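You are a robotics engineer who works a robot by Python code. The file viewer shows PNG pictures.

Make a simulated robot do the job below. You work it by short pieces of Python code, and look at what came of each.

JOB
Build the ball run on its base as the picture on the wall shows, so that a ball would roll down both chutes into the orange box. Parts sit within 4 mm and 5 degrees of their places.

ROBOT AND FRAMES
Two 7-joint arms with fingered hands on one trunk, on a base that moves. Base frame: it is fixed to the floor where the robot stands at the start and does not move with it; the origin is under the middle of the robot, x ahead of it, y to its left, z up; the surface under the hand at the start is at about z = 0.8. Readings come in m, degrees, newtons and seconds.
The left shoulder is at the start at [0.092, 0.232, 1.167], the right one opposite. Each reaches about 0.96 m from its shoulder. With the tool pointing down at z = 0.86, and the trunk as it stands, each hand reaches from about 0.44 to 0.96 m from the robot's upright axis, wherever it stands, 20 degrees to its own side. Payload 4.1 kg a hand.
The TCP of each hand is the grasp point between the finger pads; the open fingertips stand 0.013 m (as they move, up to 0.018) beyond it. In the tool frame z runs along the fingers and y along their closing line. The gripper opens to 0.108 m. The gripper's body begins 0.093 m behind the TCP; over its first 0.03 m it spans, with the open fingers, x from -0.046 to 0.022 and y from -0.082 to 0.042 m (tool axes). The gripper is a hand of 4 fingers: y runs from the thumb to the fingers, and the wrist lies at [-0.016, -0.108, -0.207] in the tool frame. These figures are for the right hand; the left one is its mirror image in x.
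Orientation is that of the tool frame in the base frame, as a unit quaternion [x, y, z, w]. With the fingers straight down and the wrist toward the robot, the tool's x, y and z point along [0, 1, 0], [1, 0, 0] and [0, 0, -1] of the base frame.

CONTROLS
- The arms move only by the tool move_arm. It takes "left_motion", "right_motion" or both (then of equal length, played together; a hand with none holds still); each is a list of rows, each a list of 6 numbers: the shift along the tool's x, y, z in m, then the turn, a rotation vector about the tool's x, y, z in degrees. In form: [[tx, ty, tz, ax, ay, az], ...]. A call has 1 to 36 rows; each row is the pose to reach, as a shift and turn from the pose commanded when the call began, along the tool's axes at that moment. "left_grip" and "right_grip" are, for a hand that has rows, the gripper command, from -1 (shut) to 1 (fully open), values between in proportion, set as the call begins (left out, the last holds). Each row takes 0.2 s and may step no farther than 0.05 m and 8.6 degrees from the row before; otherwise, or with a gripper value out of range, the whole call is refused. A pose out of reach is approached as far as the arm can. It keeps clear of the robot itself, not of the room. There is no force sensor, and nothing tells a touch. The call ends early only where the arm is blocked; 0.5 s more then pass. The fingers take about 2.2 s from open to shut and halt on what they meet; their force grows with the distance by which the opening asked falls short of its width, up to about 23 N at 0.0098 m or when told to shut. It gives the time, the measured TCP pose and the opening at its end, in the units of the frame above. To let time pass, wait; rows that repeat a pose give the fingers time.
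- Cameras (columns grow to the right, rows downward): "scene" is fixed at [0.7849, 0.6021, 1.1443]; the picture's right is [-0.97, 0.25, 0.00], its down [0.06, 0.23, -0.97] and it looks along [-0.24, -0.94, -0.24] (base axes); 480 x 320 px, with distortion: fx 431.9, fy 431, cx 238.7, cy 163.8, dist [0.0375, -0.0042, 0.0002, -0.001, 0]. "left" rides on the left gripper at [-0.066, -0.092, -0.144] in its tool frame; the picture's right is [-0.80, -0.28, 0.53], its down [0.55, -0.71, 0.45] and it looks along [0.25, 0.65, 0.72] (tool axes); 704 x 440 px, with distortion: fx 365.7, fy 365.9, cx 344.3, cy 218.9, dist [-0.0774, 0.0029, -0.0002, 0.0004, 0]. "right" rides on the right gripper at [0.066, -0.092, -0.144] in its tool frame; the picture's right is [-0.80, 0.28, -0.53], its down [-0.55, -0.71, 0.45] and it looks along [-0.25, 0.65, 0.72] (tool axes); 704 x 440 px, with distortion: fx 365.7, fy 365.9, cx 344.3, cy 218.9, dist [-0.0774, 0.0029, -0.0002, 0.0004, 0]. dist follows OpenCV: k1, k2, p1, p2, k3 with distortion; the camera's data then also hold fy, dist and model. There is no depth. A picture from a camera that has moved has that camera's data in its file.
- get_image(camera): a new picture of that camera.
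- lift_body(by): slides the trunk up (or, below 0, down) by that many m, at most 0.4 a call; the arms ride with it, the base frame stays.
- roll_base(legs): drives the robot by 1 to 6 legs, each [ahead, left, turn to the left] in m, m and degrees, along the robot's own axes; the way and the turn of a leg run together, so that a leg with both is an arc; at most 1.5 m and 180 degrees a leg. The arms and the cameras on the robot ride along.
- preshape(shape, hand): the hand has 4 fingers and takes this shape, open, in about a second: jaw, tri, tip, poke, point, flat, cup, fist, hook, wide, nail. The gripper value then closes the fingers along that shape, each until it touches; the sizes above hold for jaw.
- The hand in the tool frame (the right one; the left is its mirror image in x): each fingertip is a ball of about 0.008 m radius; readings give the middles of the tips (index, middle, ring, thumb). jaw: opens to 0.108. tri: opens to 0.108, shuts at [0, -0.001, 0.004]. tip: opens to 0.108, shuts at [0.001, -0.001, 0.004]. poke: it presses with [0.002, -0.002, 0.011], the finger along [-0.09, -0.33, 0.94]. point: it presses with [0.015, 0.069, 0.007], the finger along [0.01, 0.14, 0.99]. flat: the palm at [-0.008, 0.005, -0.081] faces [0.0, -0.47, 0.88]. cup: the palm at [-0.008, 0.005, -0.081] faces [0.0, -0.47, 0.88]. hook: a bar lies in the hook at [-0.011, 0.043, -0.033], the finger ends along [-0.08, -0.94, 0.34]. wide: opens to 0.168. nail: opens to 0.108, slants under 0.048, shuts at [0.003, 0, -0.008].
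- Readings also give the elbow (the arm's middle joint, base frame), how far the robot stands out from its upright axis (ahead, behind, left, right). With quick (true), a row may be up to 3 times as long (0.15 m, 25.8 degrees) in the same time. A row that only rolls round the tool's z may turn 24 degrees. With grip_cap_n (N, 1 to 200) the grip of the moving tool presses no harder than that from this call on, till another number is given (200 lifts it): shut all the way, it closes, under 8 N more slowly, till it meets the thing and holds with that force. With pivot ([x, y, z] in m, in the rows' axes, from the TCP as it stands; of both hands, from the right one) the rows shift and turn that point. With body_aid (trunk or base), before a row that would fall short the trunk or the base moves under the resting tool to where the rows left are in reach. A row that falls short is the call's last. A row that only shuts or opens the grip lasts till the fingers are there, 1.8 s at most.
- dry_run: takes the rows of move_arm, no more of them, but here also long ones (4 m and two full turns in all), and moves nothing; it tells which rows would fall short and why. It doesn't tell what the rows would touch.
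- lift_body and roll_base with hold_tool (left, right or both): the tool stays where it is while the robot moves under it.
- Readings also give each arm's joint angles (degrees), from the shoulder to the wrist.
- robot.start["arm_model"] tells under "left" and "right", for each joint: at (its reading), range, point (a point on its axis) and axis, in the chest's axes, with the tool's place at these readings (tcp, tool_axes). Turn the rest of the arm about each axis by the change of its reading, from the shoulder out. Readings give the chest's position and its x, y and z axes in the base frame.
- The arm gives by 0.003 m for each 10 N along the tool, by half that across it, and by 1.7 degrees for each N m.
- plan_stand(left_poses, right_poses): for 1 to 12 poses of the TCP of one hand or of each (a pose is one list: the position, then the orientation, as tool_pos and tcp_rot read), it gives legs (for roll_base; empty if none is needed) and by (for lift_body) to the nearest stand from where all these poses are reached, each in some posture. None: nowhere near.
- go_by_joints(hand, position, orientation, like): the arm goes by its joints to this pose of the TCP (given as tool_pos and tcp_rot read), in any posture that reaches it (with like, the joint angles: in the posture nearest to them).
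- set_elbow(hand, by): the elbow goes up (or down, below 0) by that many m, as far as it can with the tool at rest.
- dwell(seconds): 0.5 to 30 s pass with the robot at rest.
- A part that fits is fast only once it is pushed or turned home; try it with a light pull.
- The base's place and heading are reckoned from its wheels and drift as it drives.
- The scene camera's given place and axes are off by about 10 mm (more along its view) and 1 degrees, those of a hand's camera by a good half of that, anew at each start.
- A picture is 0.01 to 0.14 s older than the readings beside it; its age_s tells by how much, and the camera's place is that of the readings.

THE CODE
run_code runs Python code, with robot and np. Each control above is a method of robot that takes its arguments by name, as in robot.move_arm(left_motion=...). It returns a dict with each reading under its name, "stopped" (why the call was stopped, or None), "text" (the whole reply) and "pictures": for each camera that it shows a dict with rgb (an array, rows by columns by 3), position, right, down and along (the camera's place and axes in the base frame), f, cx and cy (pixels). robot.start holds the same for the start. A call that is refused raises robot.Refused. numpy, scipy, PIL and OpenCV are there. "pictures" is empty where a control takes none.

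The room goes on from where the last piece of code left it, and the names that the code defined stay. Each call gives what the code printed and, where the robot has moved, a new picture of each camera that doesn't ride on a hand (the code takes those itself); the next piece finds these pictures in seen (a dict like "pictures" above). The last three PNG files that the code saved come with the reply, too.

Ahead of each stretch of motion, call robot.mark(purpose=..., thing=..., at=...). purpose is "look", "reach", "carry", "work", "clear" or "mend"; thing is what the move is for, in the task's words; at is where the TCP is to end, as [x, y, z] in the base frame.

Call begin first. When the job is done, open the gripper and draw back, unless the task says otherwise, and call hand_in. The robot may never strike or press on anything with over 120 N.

Request:
begin()

```text
The code runs in /workdir/runs/start0.
clock: 0.0
left_tool_pos: [0.6742, -0.023, 1.1168]
left_tcp_rot: [0.706, 0.708, 0.0, -0.001]
left_finger_gap: 0.1075
left_shape: jaw
left_fingertips: [[-0.0088, 0.0613, 0.0033], [0.0095, 0.0607, 0.0037], [0.0276, 0.0622, 0.0003], [0.0074, -0.0612, 0.0027]]
left_joint angles: [98.6, 37.9, -70.5, 102.3, 67.8, -89.6, 84.8]
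left_elbow: [0.4532, 0.3176, 1.2647]
right_tool_pos: [0.4423, -0.5137, 1.0962]
right_tcp_rot: [0.707, 0.707, 0.0, -0.001]
right_finger_gap: 0.1074
right_shape: jaw
right_fingertips: [[0.0094, 0.0615, 0.0034], [-0.0096, 0.0617, 0.0043], [-0.0278, 0.0623, 0.0], [-0.0071, -0.0609, 0.0019]]
right_joint angles: [39.4, 136.0, -43.8, 131.8, 107.4, -34.8, 25.5]
right_elbow: [-0.0043, -0.5273, 1.3841]
trunk travel left (down, up): [-0.65, 0.29]
robot x, y, heading: [0.0005, 0.0029, 0.1]
stands out: [0.756, 0.289, 0.37, 0.608]
chest position: [0.0047, -0.0026, 1.143]
chest axes: [[1.0, 0.0, -0.0032], [0.0, 1.0, 0.0017], [0.0032, -0.0017, 1.0]]
at 0 s; pictures: scene
```

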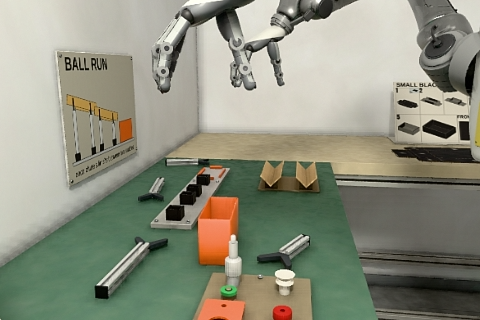

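```python
from PIL import Image
import cv2
print(robot.start.keys())
print(robot.start['arm_model'])
def save(p,name,scale=1):
    im=Image.fromarray(p['rgb'])
    if scale!=1: im=im.resize((int(im.width*scale),int(im.height*scale)),Image.LANCZOS)
    im.save(name)
P={}
for c in ['scene','left','right']:
    r=robot.get_image(camera=c)
    p=r['pictures'][c]; P[c]=p
    print({k:v for k,v in p.items() if k!='rgb'})
    save(p,c+'.png',3 if c=='scene' else 2)
print(r['text'])
```

```text
dict_keys(['stopped', 'text', 'clock', 'left_tool_pos', 'left_tcp_rot', 'left_finger_gap', 'left_shape', 'left_fingertips', 'left_joint angles', 'left_elbow', 'right_tool_pos', 'right_tcp_rot', 'right_finger_gap', 'right_shape', 'right_fingertips', 'right_joint angles', 'right_elbow', 'trunk travel left (down, up)', 'robot x, y, heading', 'stands out', 'chest position', 'chest axes', 'pictures', 'arm_model'])
{'left': {'at': [98.61, 37.94, -70.49, 102.27, 67.8, -89.59, 84.82], 'range': [[-66.0, 170.0], [-23.0, 147.0], [-147.0, 147.0], [2.0, 144.0], [-164.0, 164.0], [-115.0, 115.0], [-172.0, 172.0]], 'point': [[0.0663, 0.1676, 0.0002], [0.0878, 0.2339, 0.0241], [0.1939, 0.268, 0.0518], [0.4503, 0.3177, 0.1197], [0.4888, 0.2153, 0.1332], [0.5577, -0.0022, 0.1842], [0.591, -0.0023, 0.1404]], 'axis': [[0.0009, -0.9558, -0.2939], [-0.1528, -0.2906, 0.9446], [-0.9238, -0.2975, -0.241], [0.2613, -0.0298, -0.9648], [-0.0771, 0.9957, -0.0517], [-0.7921, -0.0926, -0.6033], [-0.606, 0.0015, 0.7955]], 'slides': [False, False, False, False, False, False, False], 'tcp': [0.667, -0.0189, -0.0222], 'tool_axes': [[-0.001, 1.0, -0.0027], [1.0, 0.001, 0.0052], [0.0052, -0.0027, -1.0]]}, 'right': {'at': [39.42, 136.0, -43.81, 131.82, 107.38, -34.8, 25.45], 'range': [[-66.0, 170.0], [-23.0, 147.0], [-147.0,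 147.0], [2.0, 144.0], [-164.0, 164.0], [-115.0, 115.0], [-172.0, 172.0]], 'point': [[0.0663, -0.1637, 0.0008], [0.0801, -0.2358, 0.0057], [0.0447, -0.3192, 0.0763], [-0.0081, -0.5239, 0.244], [0.1004, -0.5219, 0.2244], [0.3264, -0.5259, 0.1649], [0.3597, -0.526, 0.1211]], 'axis': [[-0.001, -0.9548, 0.2972], [-0.7705, -0.1887, -0.6088], [-0.3081, -0.726, 0.6149], [0.1308, 0.6079, 0.7832], [0.9077, 0.2443, -0.3412], [0.3415, -0.9026, 0.2622], [0.6062, -0.0017, -0.7953]], 'slides': [False, False, False, False, False, False, False], 'tcp': [0.4357, -0.5101, -0.0415], 'tool_axes': [[0.0003, 1.0, -0.0018], [1.0, -0.0003, 0.0055], [0.0055, -0.0018, -1.0]]}}
{'position': array([0.7849, 0.6021, 1.1443]), 'right': array([-0.9681,  0.2504,  0.    ]), 'down': array([ 0.0598,  0.2312, -0.9711]), 'along': array([-0.2431, -0.9401, -0.2388]), 'f': 431.9, 'cx': 238.7, 'cy': 163.8, 'fy': 431.0, 'dist': array([ 0.0375, -0.0042,  0.0002, -0.001 ,  0.    ]), 'model': 'radial', 'age_s': 0.024}
{'position': array([ 0.5822, -0.0897,  1.2597]), 'right': array([-0.2827, -0.798 , -0.5323]), 'down': array([-0.7071,  0.5484, -0.4466]), 'along': array([ 0.6482,  0.2501, -0.7192]), 'f': 365.7, 'cx': 344.3, 'cy': 218.9, 'fy': 365.9, 'dist': array([-0.0774,  0.0029, -0.0002,  0.0004,  0.    ]), 'model': 'radial', 'age_s': 0.027}
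{'position': array([ 0.3514, -0.4466,  1.2413]), 'right': array([ 0.2831, -0.7988,  0.5308]), 'down': array([-0.7069, -0.5478, -0.4474]), 'along': array([ 0.6483, -0.2485, -0.7197]), 'f': 365.7, 'cx': 344.3, 'cy': 218.9, 'fy': 365.9, 'dist': array([-0.0774,  0.0029, -0.0002,  0.0004,  0.    ]), 'model': 'radial', 'age_s': 0.036}
taken
at 0 s; pictures: scene.png, left.png, right.png
```

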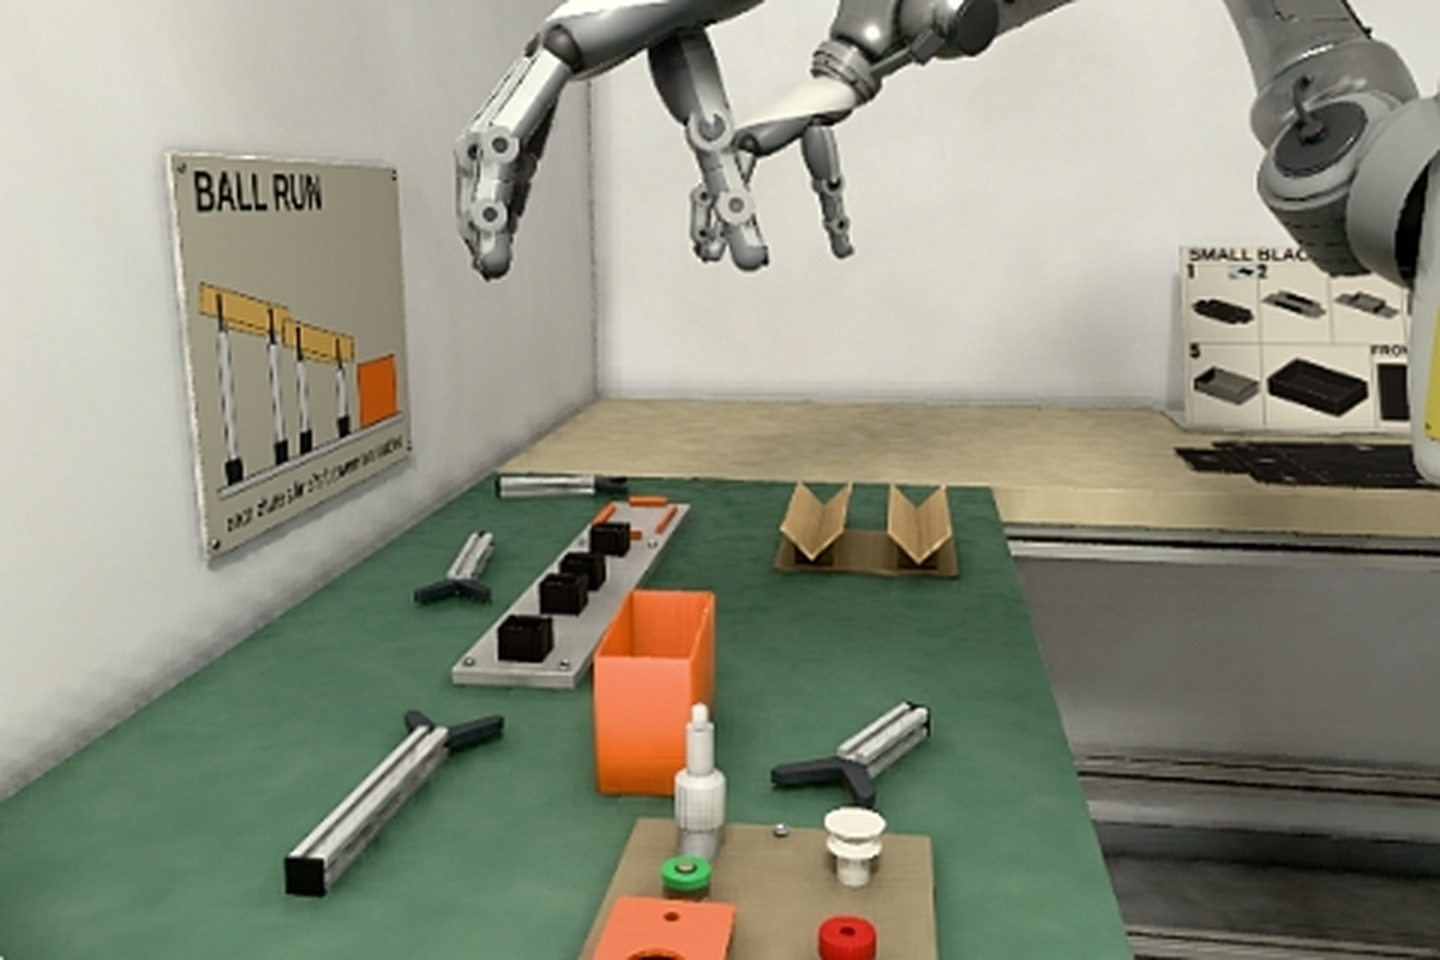

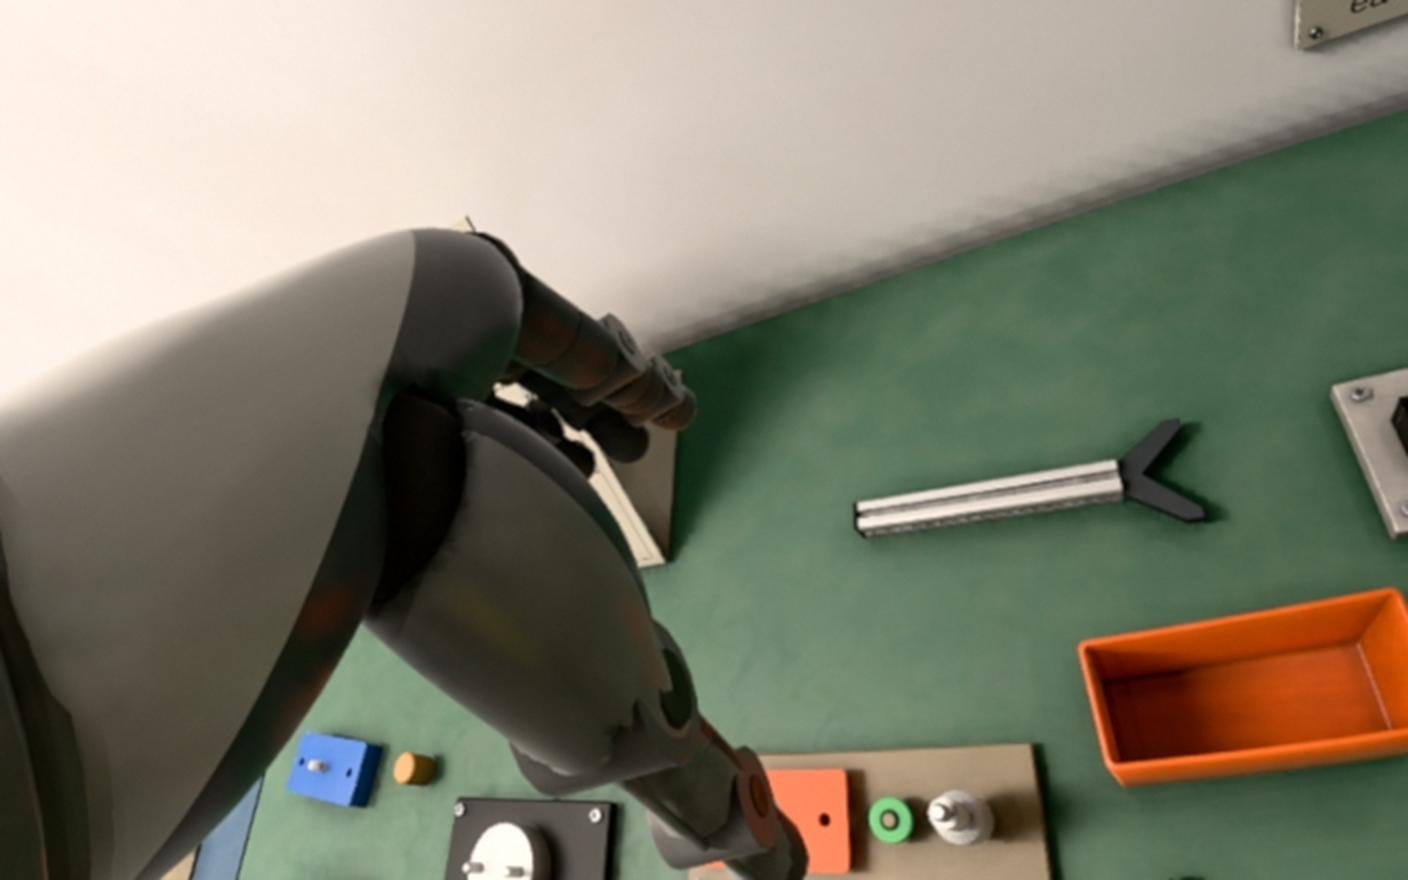

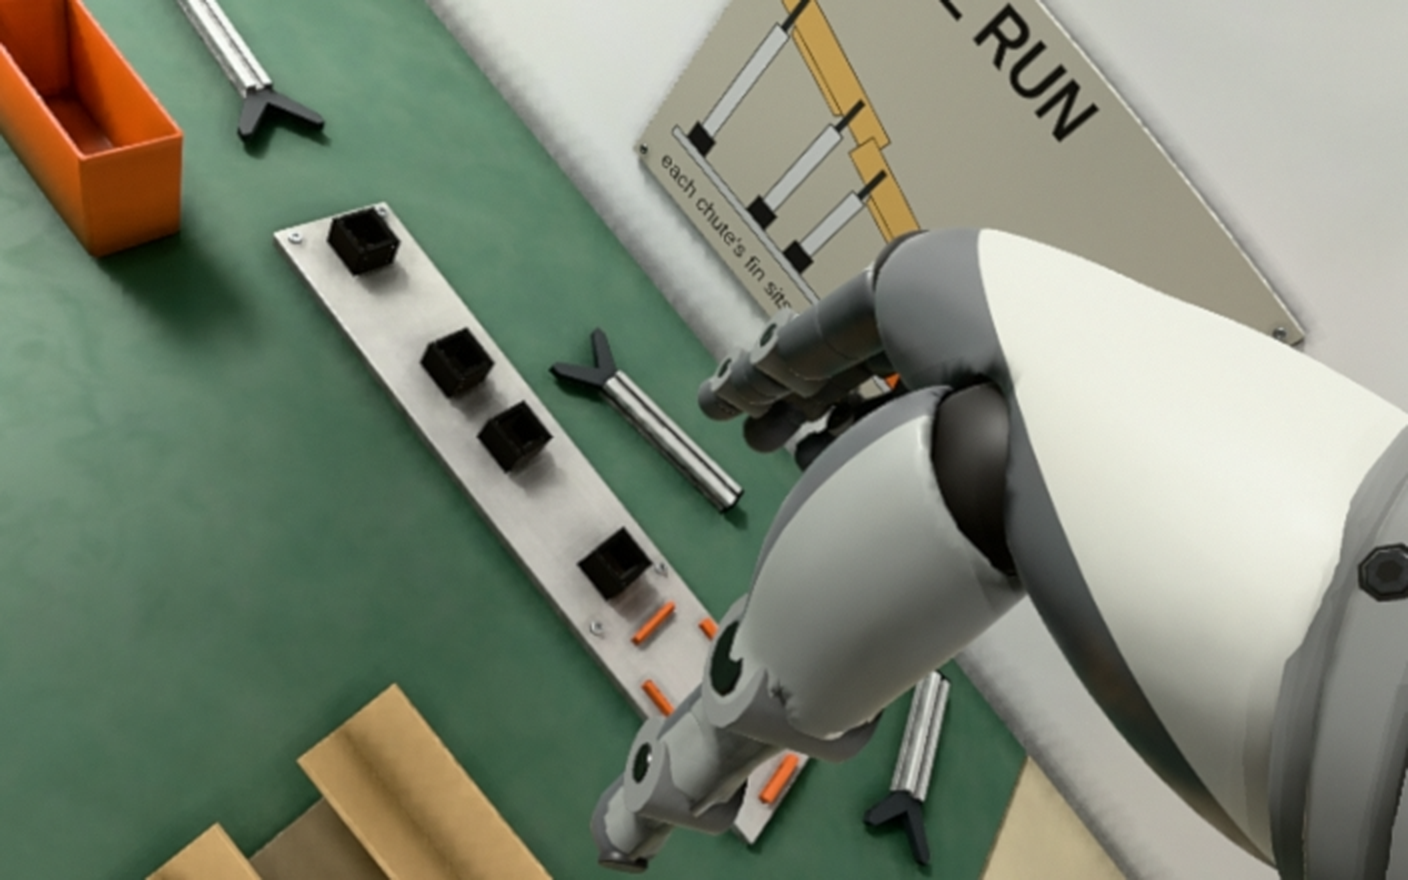

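```python
from scipy.spatial.transform import Rotation as Rot
def K(p): return np.array([[p['f'],0,p['cx']],[0,p['fy'],p['cy']],[0,0,1.]])
def Rm(p):
    R=np.array([p['right'],p['down'],p['along']]); u,s,vt=np.linalg.svd(R); return u@vt
def proj(p,X):
    X=np.atleast_2d(np.array(X,float)); C=(X-p['position'])@Rm(p).T
    x=C[:,0]/C[:,2]; y=C[:,1]/C[:,2]; k1,k2,p1,p2,k3=p['dist']; r2=x*x+y*y
    d=1+k1*r2+k2*r2*r2+k3*r2**3
    xd=x*d+2*p1*x*y+p2*(r2+2*x*x); yd=y*d+p1*(r2+2*y*y)+2*p2*x*y
    uv=np.stack([p['f']*xd+p['cx'],p['fy']*yd+p['cy']],1)
    uv[(C[:,2]<=0)|(r2>2.5)]=-1e4
    return uv
def ray(p,uv):
    n=cv2.undistortPointsIter(np.array([[uv]],float),K(p),p['dist'],None,None,(3,50,1e-9))[0,0]
    d=Rm(p).T@np.array([n[0],n[1],1]); return d/np.linalg.norm(d)
def hit(p,uv,z=0.8,ax=2):
    d=ray(p,uv); t=(z-p['position'][ax])/d[ax]; return p['position']+t*d
def tri(obs):
    A=np.zeros((3,3));b=np.zeros(3)
    for p,uv in obs:
        d=ray(p,uv); M=np.eye(3)-np.outer(d,d); A+=M; b+=M@p['position']
    X=np.linalg.solve(A,b)
    return X,[np.round(proj(p,X)[0]-uv,1) for p,uv in obs]
def rect(p,o,u,v,w,h,res):
    # pixel (i,j) -> o + i*res*u + j*res*v
    W=int(w/res);H=int(h/res)
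    ii,jj=np.meshgrid(np.arange(W),np.arange(H))
    X=np.array(o)+ii.reshape(-1,1)*res*np.array(u)+jj.reshape(-1,1)*res*np.array(v)
    uv=proj(p,X).astype(np.float32)
    return cv2.remap(p['rgb'],uv[:,0].reshape(H,W),uv[:,1].reshape(H,W),cv2.INTER_CUBIC)
def top(p,x0,x1,y0,y1,z=0.8,res=0.001,grid=0.05):
    im=rect(p,[x1,y1,z],[0,-1,0],[-1,0,0],y1-y0,x1-x0,res).copy()
    if grid:
        for x in np.arange(np.ceil(x0/grid)*grid,x1,grid):
            j=int(round((x1-x)/res)); cv2.line(im,(0,j),(12,j),(255,255,0),1); cv2.putText(im,'%.2f'%x,(14,j+4),0,0.4,(255,255,0),1)
            for y in np.arange(np.ceil(y0/grid)*grid,y1,grid):
                i=int(round((y1-y)/res)); cv2.drawMarker(im,(i,j),(255,255,0),0,5,1)
        for y in np.arange(np.ceil(y0/grid)*grid,y1,grid):
            i=int(round((y1-y)/res)); cv2.putText(im,'%.2f'%y,(i-16,12),0,0.4,(255,255,0),1)
    return im
def sv(a,n): Image.fromarray(a).save(n)
def crop(p,u0,v0,u1,v1,s,name,marks=None):
    a=p['rgb'][v0:v1,u0:u1]
    im=cv2.resize(a,None,fx=s,fy=s,interpolation=cv2.INTER_CUBIC)
    st=10 if s>=5 else 20
    for u in range((u0//st+1)*st,u1,st):
        i=int((u-u0+.5)*s); cv2.line(im,(i,0),(i,8),(255,255,0),1); cv2.putText(im,str(u),(i-12,20),0,0.4,(255,255,0),1)
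    for v in range((v0//st+1)*st,v1,st):
        j=int((v-v0+.5)*s); cv2.line(im,(0,j),(8,j),(255,255,0),1); cv2.putText(im,str(v),(10,j+4),0,0.4,(255,255,0),1)
    if marks is not None:
        for m in marks: cv2.drawMarker(im,(int((m[0]-u0+.5)*s),int((m[1]-v0+.5)*s)),(255,0,255),0,9,1)
    sv(im,name); return im
for c in P: sv(top(P[c],0.25,1.0,-0.95,0.45,0.8,0.001),'top_'+c+'.png')
```

```text
at 0 s; pictures: top_scene.png, top_left.png, top_right.png
```

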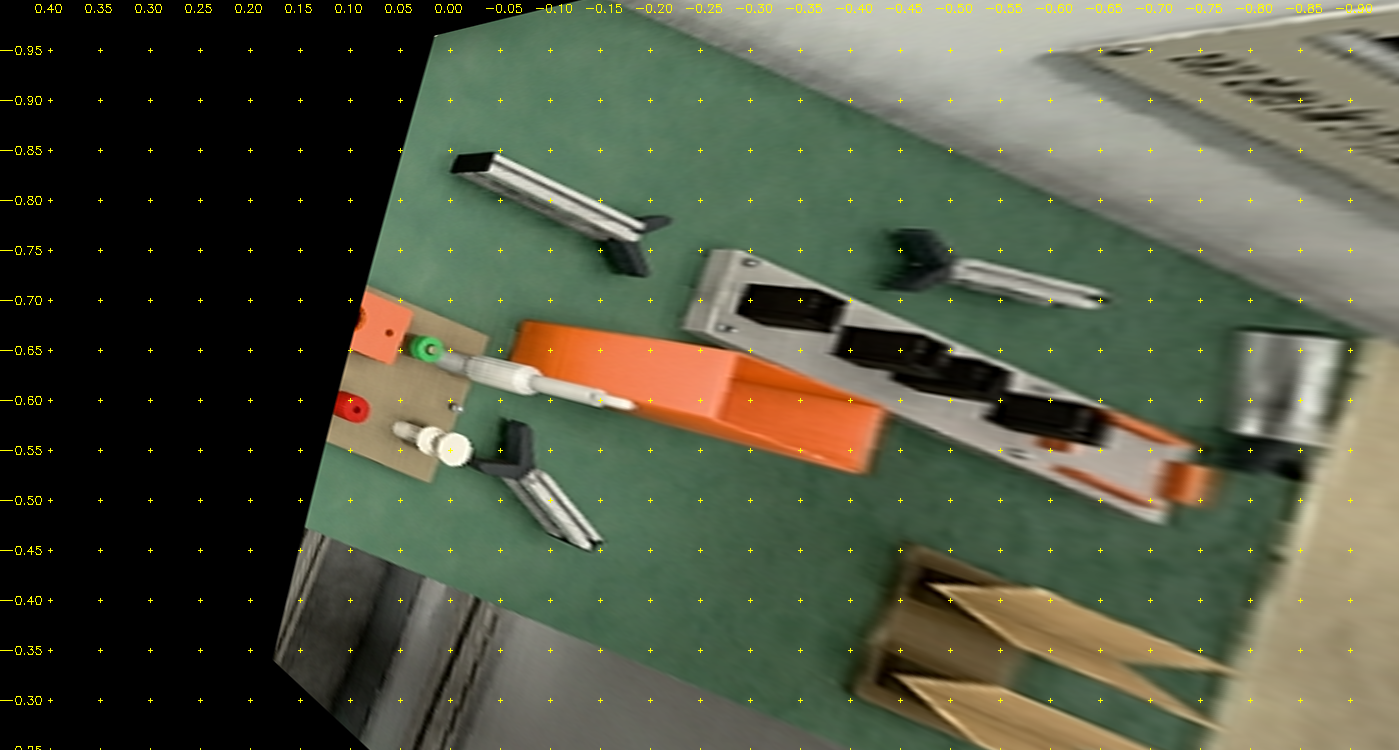

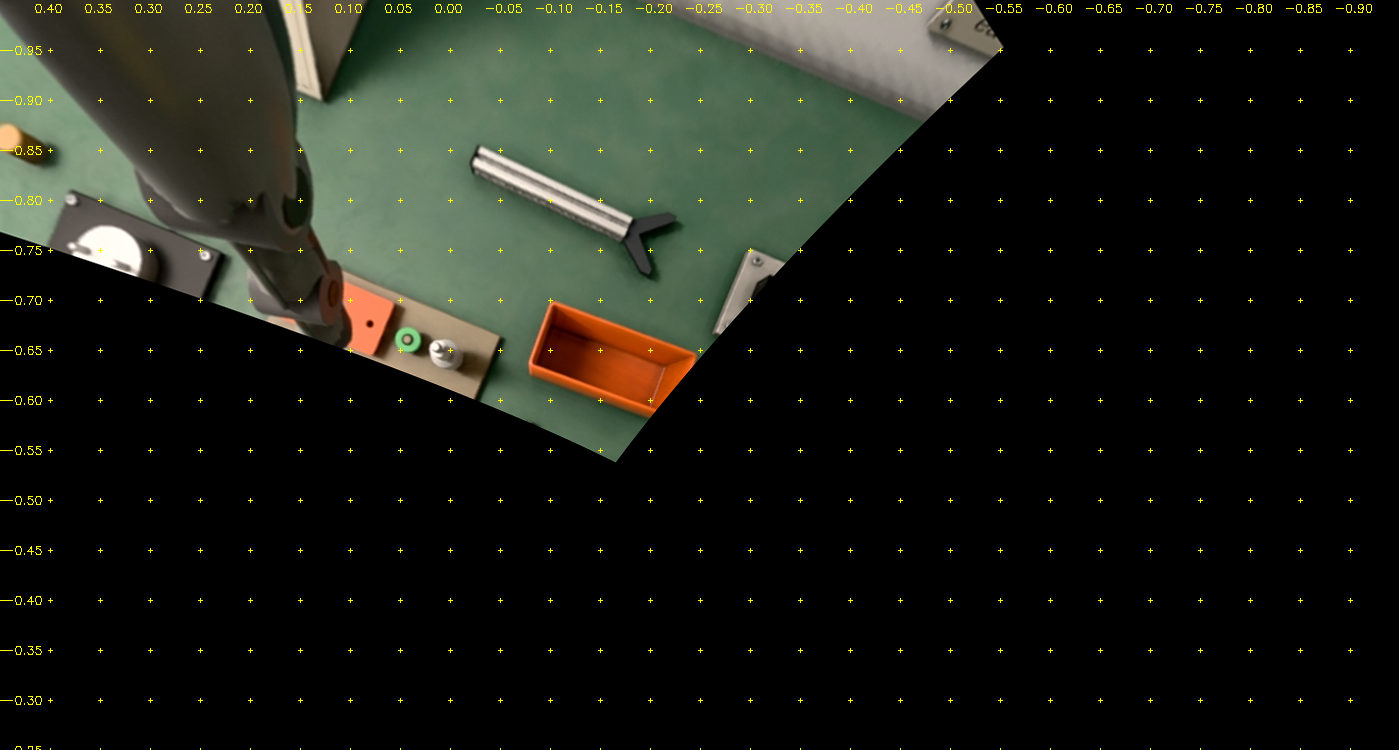

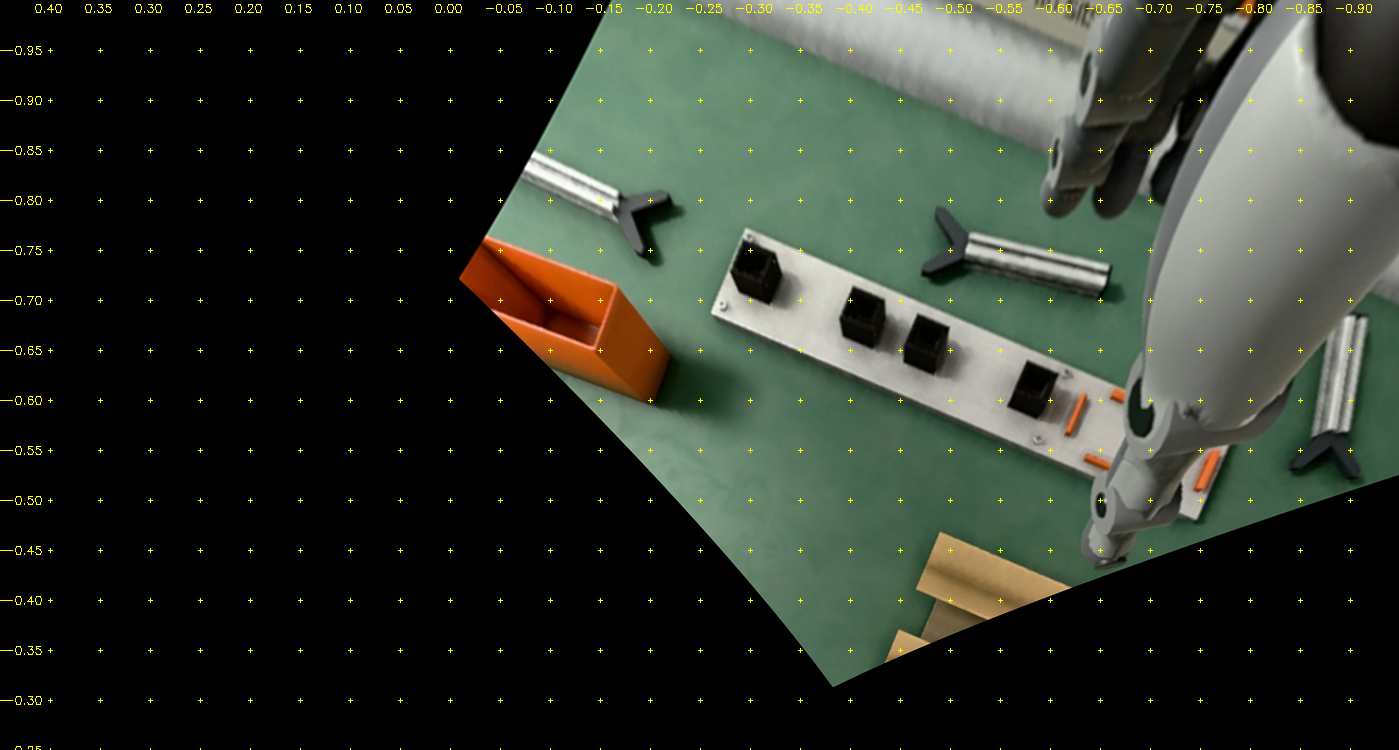

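```python
crop(P['scene'],40,40,160,200,7,'a.png')
crop(P['scene'],130,140,340,300,6,'b.png')
crop(P['right'],120,80,420,440,3,'c.png')
```

```text
at 0 s; pictures: a.png, b.png, c.png
```

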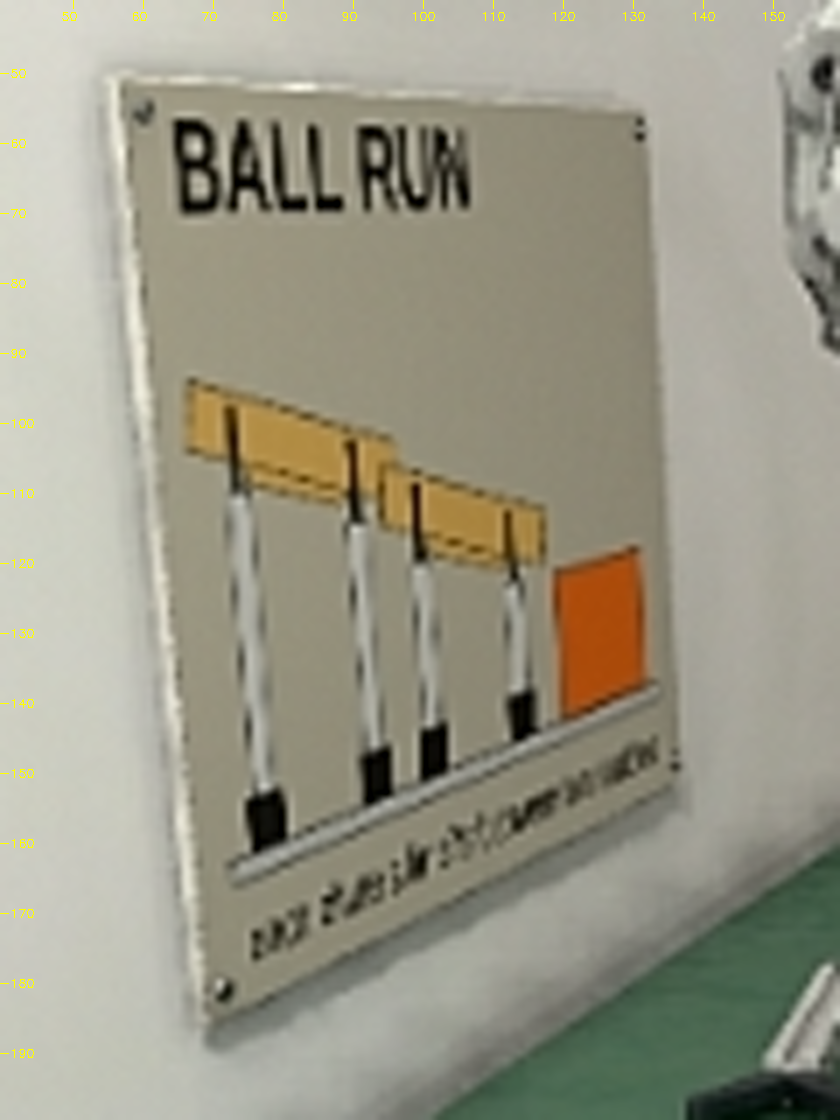

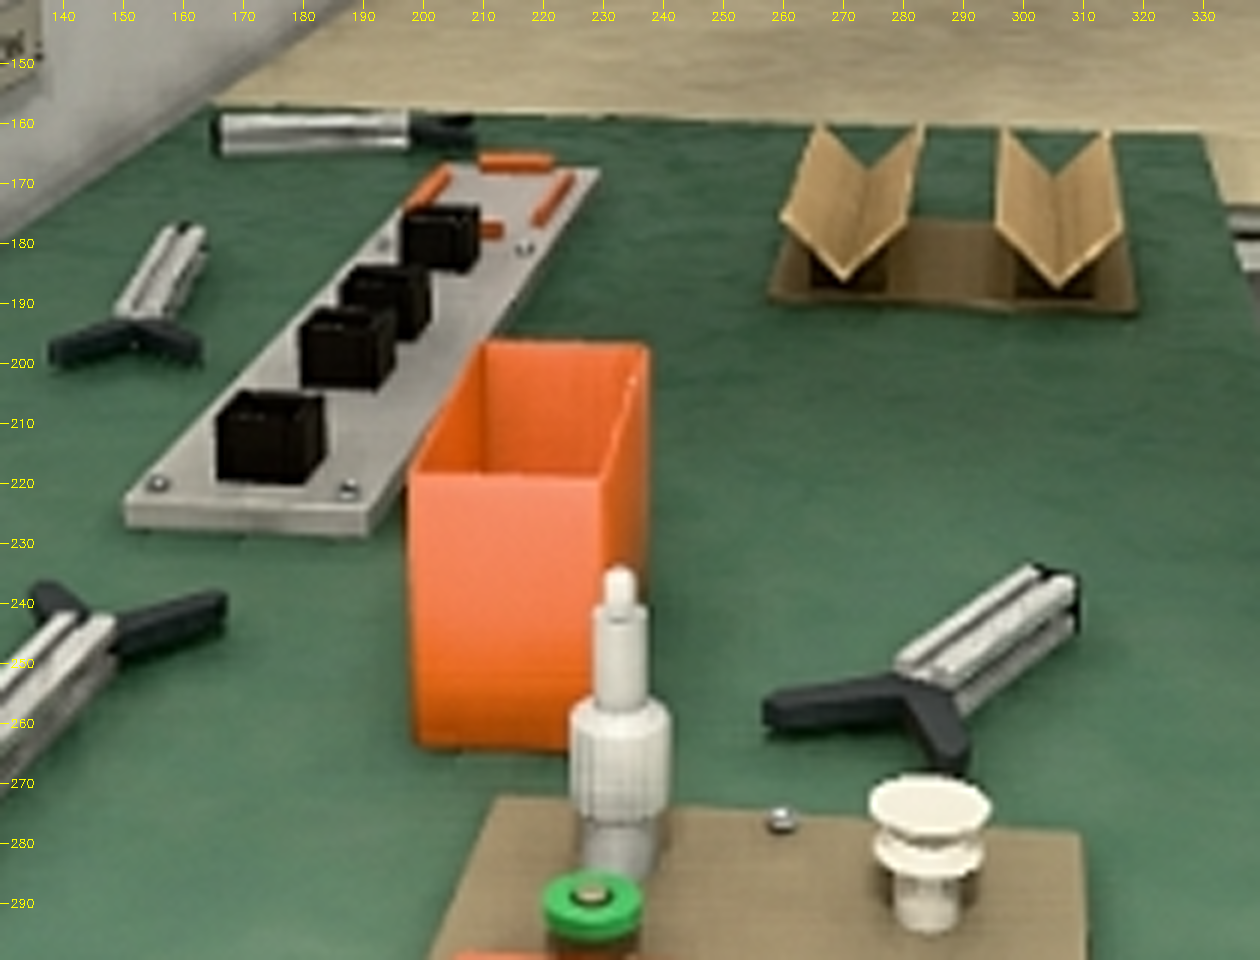

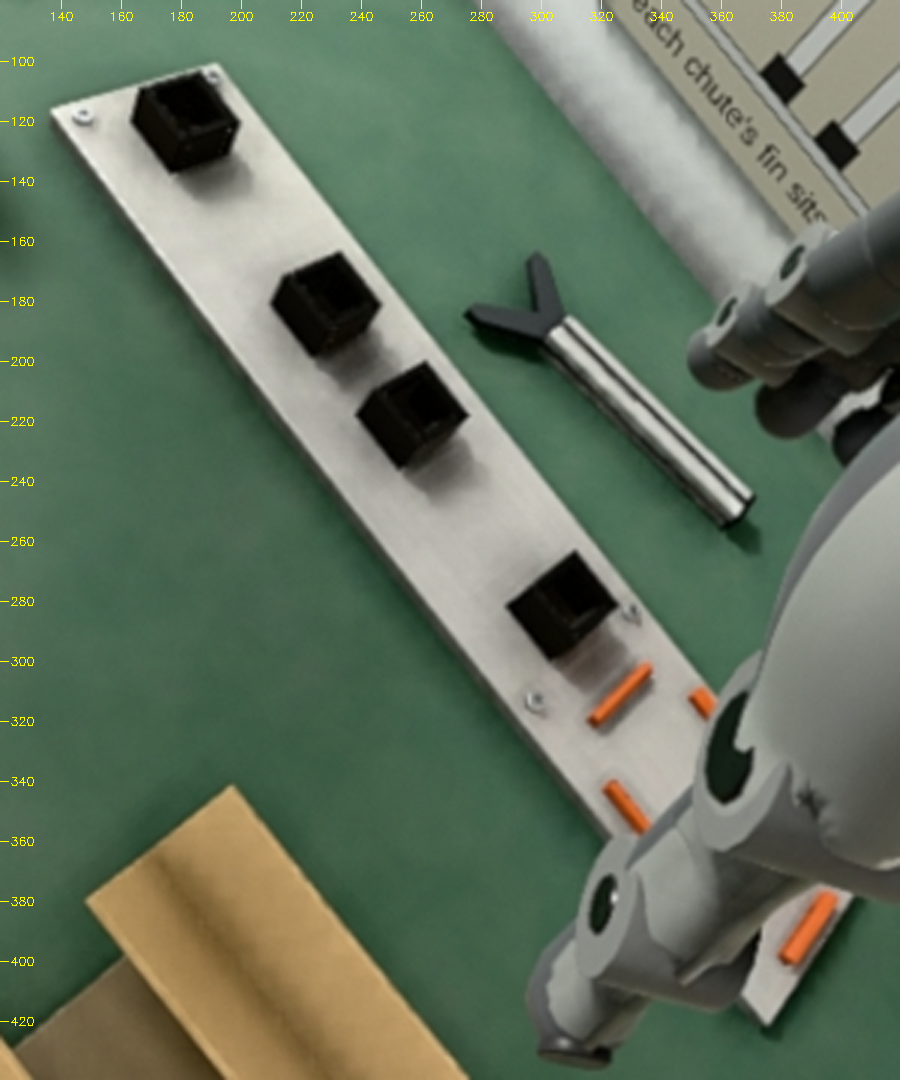

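```python
S,L,R=P['scene'],P['left'],P['right']
print(tri([(S,(155.7,220.2)),(R,(190.5,105.2)),(L,(679.2,196.7))]))
print(tri([(S,(187.7,220.8)),(R,(147.5,118.5))]))
print(tri([(S,(193.3,180.3)),(R,(329.8,283.5))]))
print(tri([(S,(217.0,181.0)),(R,(298.2,313.2))]))
print('poster bl',tri([(S,(71.5,181)),(R,(321,74.5)),(L,(657.5,16.5))]))
print('poster tr',tri([(S,(130.9,58)),(R,(640,166.5))]))
crop(L,410,180,704,410,4,'a.png')
crop(R,0,0,200,140,6,'b.png')
crop(R,300,0,560,180,5,'c.png')
```

```text
(array([ 0.74182239, -0.3024653 ,  0.80641007]), [array([-2., -3.]), array([-4.9,  5.5]), array([-4.1, -2.4])])
(array([ 0.67909826, -0.27467783,  0.80702311]), [array([-3.4, -2. ]), array([-5.3,  3.7])])
(array([ 0.61600039, -0.6105159 ,  0.80090458]), [array([-2.5, -1.8]), array([-4.7,  4.2])])
(array([ 0.55129827, -0.58357645,  0.80066186]), [array([-2.7, -1.5]), array([-5.1,  4.6])])
poster bl (array([ 0.91915804, -0.43223679,  0.87178276]), [array([-1.1, -2.7]), array([-3.6,  4.5]), array([-2.6, -1.9])])
poster tr (array([ 0.76355201, -0.79890551,  1.15083847]), [array([-0.8, -2.9]), array([-6.8,  4.6])])
at 0 s; pictures: a.png, b.png, c.png
```

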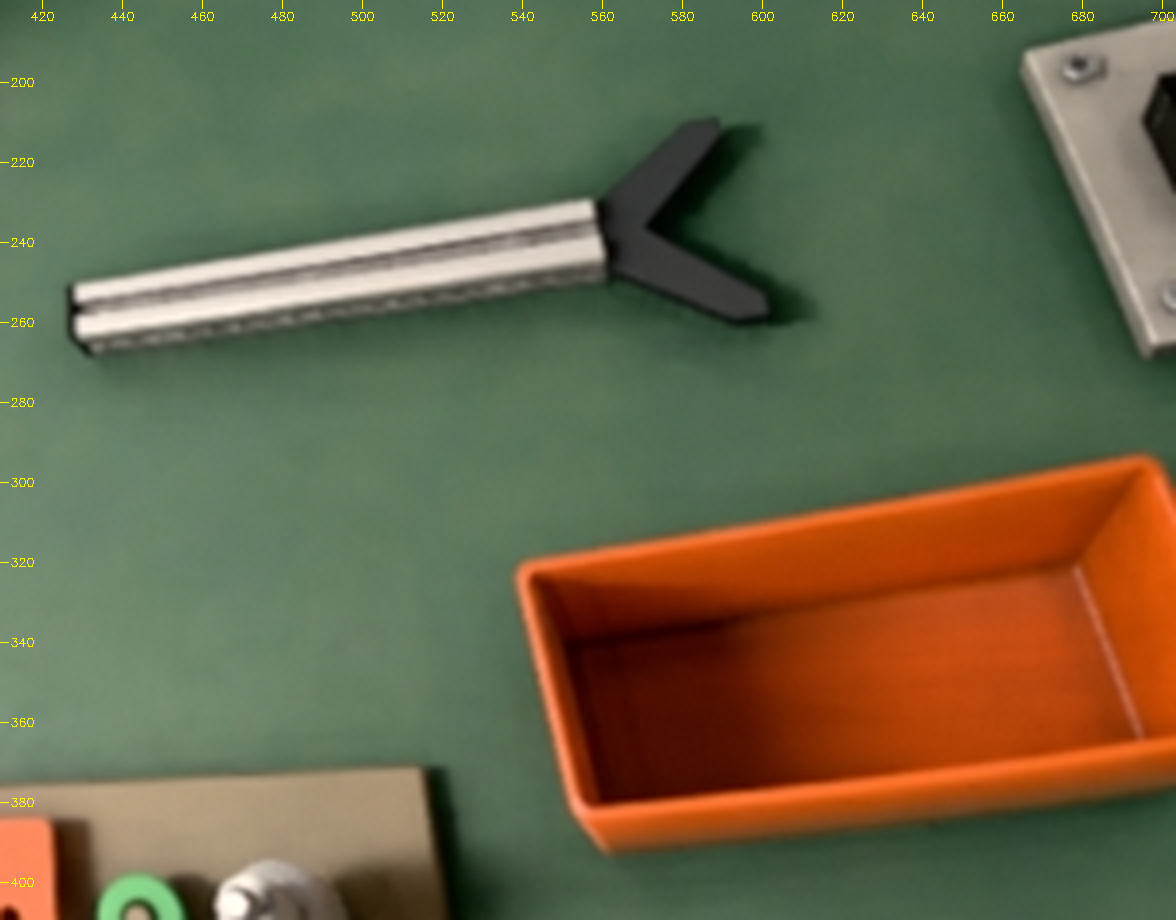

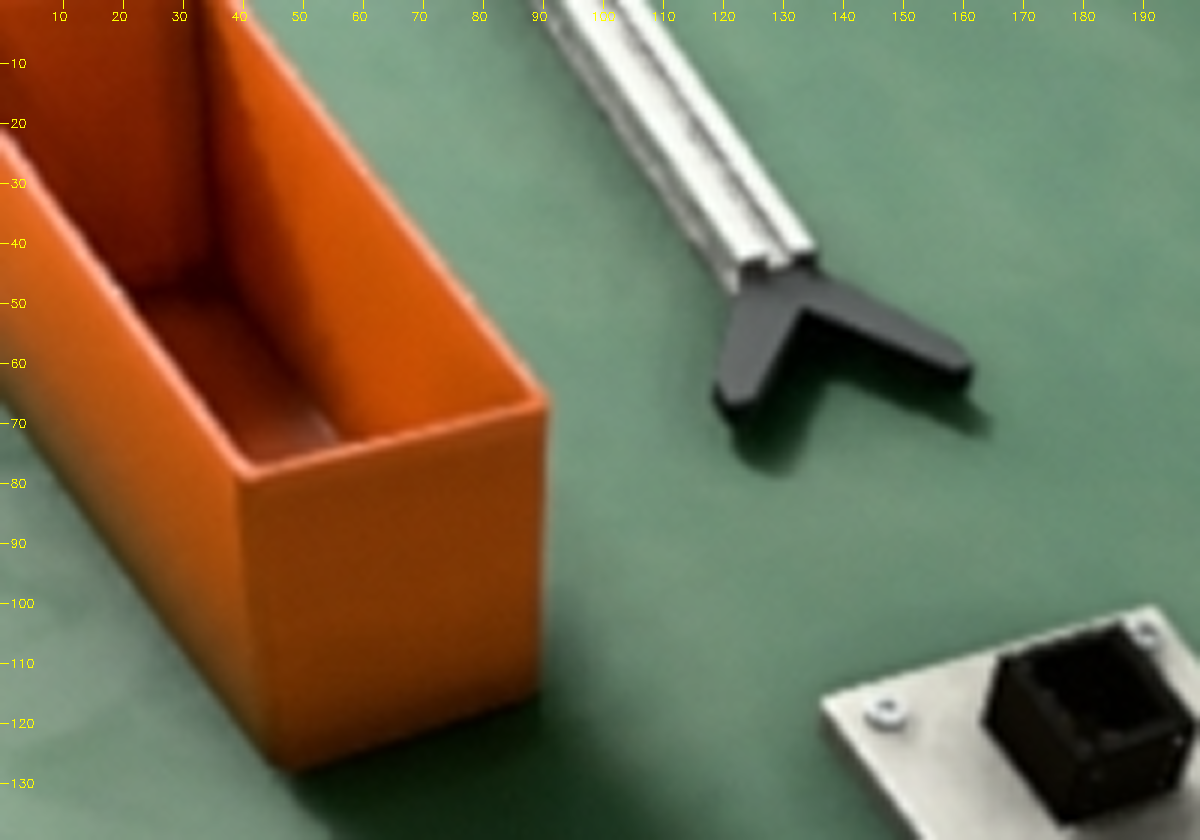

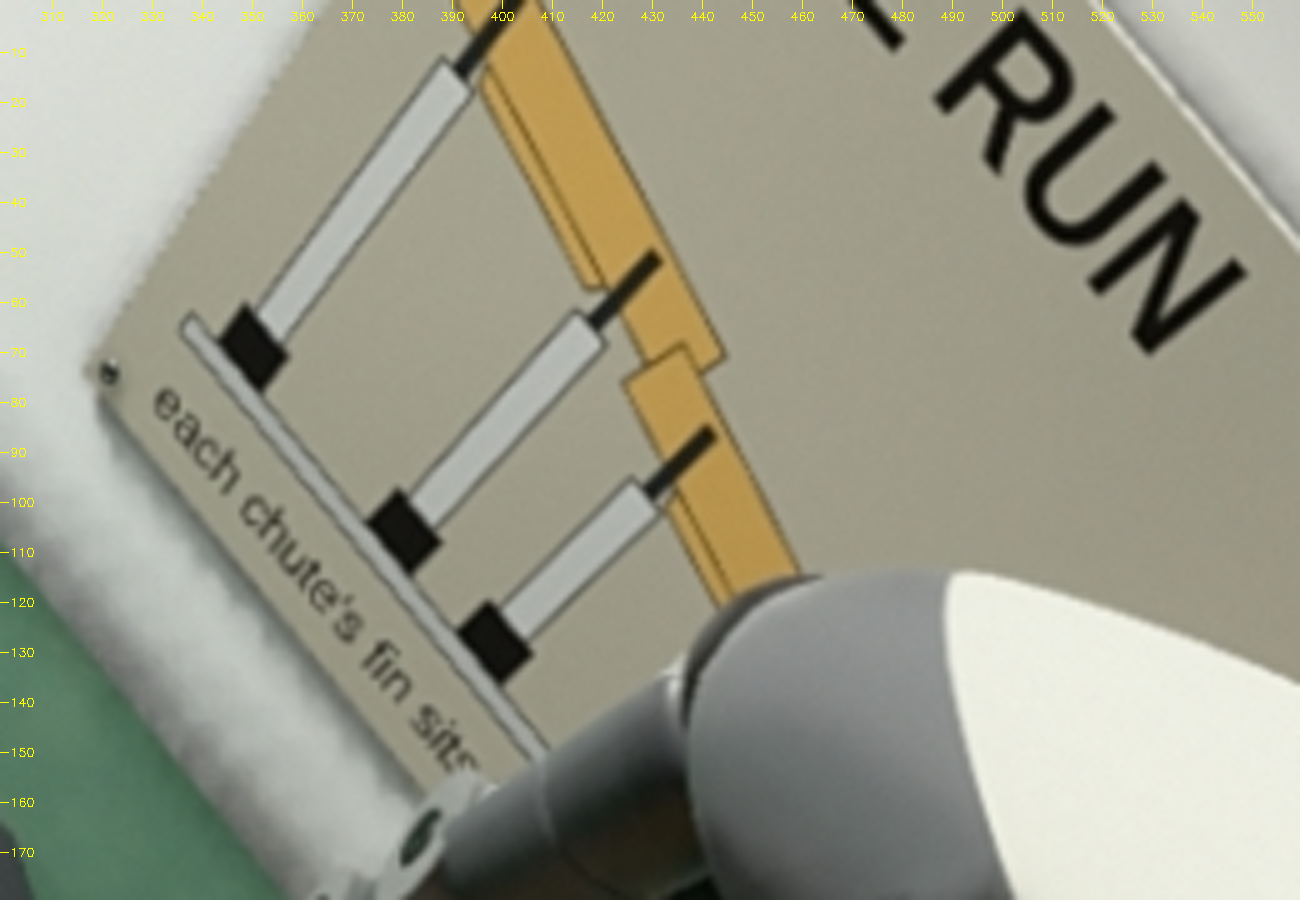

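```python
from scipy.optimize import least_squares
IM={}   # name -> (picture, camera, stand index)
IM['S0']=(S,'scene',0); IM['L0']=(L,'left',0); IM['R0']=(R,'right',0)
OB={}   # point -> {img:uv}
def ob(pt,**kw): OB.setdefault(pt,{}).update(kw)
def cc(x,y,u0,v0,s): return (u0+x/s-.5,v0+y/s-.5)
ob('scr_f1',S0=(155.7,220.2),R0=cc(1143,634,0,0,6),L0=cc(1080,68,410,180,4))
ob('scr_n1',S0=(187.7,220.8),R0=cc(887,713,0,0,6))
ob('scr_f2',S0=(193.3,180.3),R0=(329.8,283.5))
ob('scr_n2',S0=(217.0,181.0),R0=(298.2,313.2))
ob('pl_f1',S0=cc(124,497,130,140,6),R0=cc(1153,604,0,0,6),L0=cc(1022,53,410,180,4))
ob('pl_n1',S0=cc(369,507,130,140,6),R0=cc(820,700,0,0,6),L0=cc(1146,345,410,180,4))
ob('pl_n2',S0=cc(601,168,130,140,6),R0=cc(767,1022,120,80,3))
ob('po_bl',S0=cc(224,989,40,40,7),R0=cc(109,374,300,0,5),L0=(657.5,16.5))
ob('po_tr',S0=cc(640,128,40,40,7),R0=(640,166.5))
ob('box_fr',S0=cc(484,343,130,140,6),R0=cc(543,402,0,0,6),L0=cc(1148,460,410,180,4))
ob('box_nr',S0=cc(646,346,130,140,6),R0=cc(247,475,0,0,6))
ob('box_fl',S0=cc(413,470,130,140,6),L0=cc(522,570,410,180,4))
ob('box_nl',S0=cc(601,476,130,140,6),L0=cc(583,812,410,180,4))
ob('ch1_fl',S0=cc(782,216,130,140,6),R0=cc(233,785,120,80,3))
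ob('ch1_nl',S0=cc(908,220,130,140,6),R0=cc(85,901,120,80,3))
ob('ch2_fl',S0=cc(996,224,130,140,6),R0=(108.5,411))
ob('A_tipn',S0=cc(222,596,130,140,6),R0=cc(733,402,0,0,6),L0=cc(762,308,410,180,4))
ob('A_tipf',S0=cc(43,583,130,140,6),R0=cc(965,364,0,0,6),L0=cc(708,122,410,180,4))
ob('green',S0=cc(592,894,130,140,6),L0=cc(137,915,410,180,4))
ob('brd_fr',S0=cc(497,796,130,140,6),L0=cc(423,767,410,180,4))
CAL={c:np.zeros(6) for c in ['scene','left','right']}
DR={0:np.zeros(3)}
def corr(p,cam,st=0,cal=None,dr=None):
    cal=CAL if cal is None else cal; dr=DR if dr is None else dr
    e=cal[cam]; Rc=Rm(p).T
    pos=p['position']+Rc@e[:3]; Rn=Rc@Rot.from_rotvec(e[3:]).as_matrix()
    if cam!='scene' and st!=0:
        d=dr[st]; Rz=Rot.from_rotvec([0,0,d[2]]).as_matrix(); pos=Rz@pos+np.array([d[0],d[1],0]); Rn=Rz@Rn
    q=dict(p); q['position']=pos; q['right'],q['down'],q['along']=Rn.T; return q
def C(n): return corr(*IM[n])
LEVEL=[['scr_f1','scr_n1','scr_f2','scr_n2'],['pl_f1','pl_n1','pl_n2'],['box_fr','box_nr','box_fl','box_nl'],['A_tipn','A_tipf']]
FIX={}  # point -> (xyz,sigma)
PT={}
def BA(verbose=True,sig=0.7):
    names=[k for k in OB if len(OB[k])>=2 or k in FIX]
    sts=[s for s in DR if s!=0]
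    X0=[PT[k] if k in PT else (FIX[k][0] if k in FIX else tri([(C(i),uv) for i,uv in OB[k].items()])[0]) for k in names]
    x0=np.concatenate([CAL['scene'],CAL['left'],CAL['right']]+[DR[s] for s in sts]+X0)
    n0=18+3*len(sts)
    per={}
    for j,k in enumerate(names):
        for i,uv in OB[k].items(): per.setdefault(i,[]).append((j,uv))
    def un(x):
        cal={'scene':x[:6],'left':x[6:12],'right':x[12:18]}; dr={0:np.zeros(3)}
        for j,s in enumerate(sts): dr[s]=x[18+3*j:21+3*j]
        return cal,dr,x[n0:].reshape(-1,3)
    def f(x,det=False):
        cal,dr,X=un(x); r=[]; D={}
        for i,l in per.items():
            q=corr(*IM[i],cal=cal,dr=dr); e=proj(q,X[[a for a,b in l]])-np.array([b for a,b in l]); r.append(e.ravel()/sig)
            D[i]={names[a]:np.round(ee,1).tolist() for (a,b),ee in zip(l,e)}
        if det: return D
        r.append(cal['scene']/np.array([.007,.007,.012,.012,.012,.012]))
        for c in ['left','right']: r.append(cal[c]/np.array([.004,.004,.006,.007,.007,.007]))
        for s in sts: r.append(dr[s]/np.array([.02,.02,.03]))
        for g in LEVEL:
            z=np.array([X[names.index(k),2] for k in g if k in names])
            if len(z)>1: r.append((z-z.mean())/0.0005)
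        for k,(xyz,s) in FIX.items():
            if k in names: r.append((X[names.index(k)]-xyz)/s)
        return np.concatenate(r)
    s=least_squares(f,x0,loss='soft_l1',f_scale=2.0,x_scale=0.01)
    cal,dr,X=un(s.x); CAL.update(cal); DR.update(dr)
    for k,x in zip(names,X): PT[k]=x
    cov=np.linalg.inv(s.jac.T@s.jac); sd=np.sqrt(np.diag(cov))
    if verbose:
        for j,c in enumerate(['scene','left','right']): print(c,np.round(CAL[c][:3]*1e3,1),np.round(np.degrees(CAL[c][3:]),2),'sd',np.round(sd[6*j:6*j+3]*1e3,1),np.round(np.degrees(sd[6*j+3:6*j+6]),2))
        for s_ in sts: print('drift',s_,np.round(DR[s_][:2]*1e3,1),np.round(np.degrees(DR[s_][2]),2))
        for j,k in enumerate(names): print(k,np.round(PT[k],4),np.round(sd[n0+3*j:n0+3*j+3]*1e3,1))
        D=f(s.x,True)
        for i in D: print(i,'rms %.2f'%np.sqrt(np.mean(np.square(list(D[i].values())))),{k:v for k,v in D[i].items() if np.hypot(*v)>1.3})
BA()
u=PT['po_tr']-PT['po_bl']; u[2]=0; u/=np.linalg.norm(u); print(u,np.degrees(np.arctan2(u[0],-u[1])))
o=PT['po_bl']-0.02*u+np.array([0,0,0.30])
sv(np.hstack([rect(C('S0'),o,u,[0,0,-1],0.45,0.33,0.0006),rect(C('R0'),o,u,[0,0,-1],0.45,0.33,0.0006)]),'a.png')
crop(S,140,0,300,110,8,'b.png')
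```

```text
scene [-6.3  0.8  7.2] [ 0.71  0.06 -0.06] sd [4.9 5.  9.9] [0.19 0.27 0.34]
left [-1.4 -1.3 -0.8] [ 0.07 -0.07 -0.41] sd [3.5 3.2 4.1] [0.3  0.34 0.34]
right [-2.   2.  -2.6] [-0.21 -0.24 -0.29] sd [3.6 3.7 4.1] [0.3  0.33 0.24]
scr_f1 [ 0.7398 -0.3028  0.8128] [4.7 3.9 5.6]
scr_n1 [ 0.6757 -0.2769  0.8128] [4.4 3.8 5.6]
scr_f2 [ 0.6122 -0.6084  0.8126] [4.7 5.6 5.6]
scr_n2 [ 0.5483 -0.5821  0.8127] [4.4 5.2 5.6]
pl_f1 [ 0.7529 -0.2972  0.81  ] [4.8 3.9 5.6]
pl_n1 [ 0.671  -0.2632  0.8099] [4.3 3.8 5.6]
pl_n2 [ 0.4733 -0.7371  0.81  ] [4.7 6.9 5.6]
po_bl [ 0.9175 -0.4303  0.8773] [6.2 4.7 5.5]
po_tr [ 0.7653 -0.799   1.1565] [6.3 7.5 4.4]
box_fr [ 0.6373 -0.2185  0.8831] [3.9 3.6 4.9]
box_nr [ 0.5864 -0.2005  0.8831] [3.8 3.7 4.9]
box_fl [ 0.6797 -0.1007  0.8832] [4.1 3.7 4.9]
box_nl [ 0.6289 -0.0831  0.8832] [3.8 3.7 4.9]
ch1_fl [ 0.45   -0.4843  0.8465] [4.1 4.3 5.7]
ch1_nl [ 0.3985 -0.4626  0.8469] [4.1 4.2 5.7]
ch2_fl [ 0.3626 -0.4478  0.8465] [4.2 4.1 5.7]
A_tipn [ 0.7281 -0.197   0.8111] [4.5 3.8 5.7]
A_tipf [ 0.7835 -0.2214  0.8111] [4.9 3.8 5.7]
green [0.6603 0.0359 0.8219] [4.1 4.6 5.4]
brd_fr [ 0.6658 -0.0516  0.8049] [4.2 4.1 5.6]
S0 rms 0.25 {}
R0 rms 0.16 {}
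L0 rms 0.19 {}
[-0.38159217 -0.92433079  0.        ] -22.43234022231456
at 0 s; pictures: a.png, b.png
```

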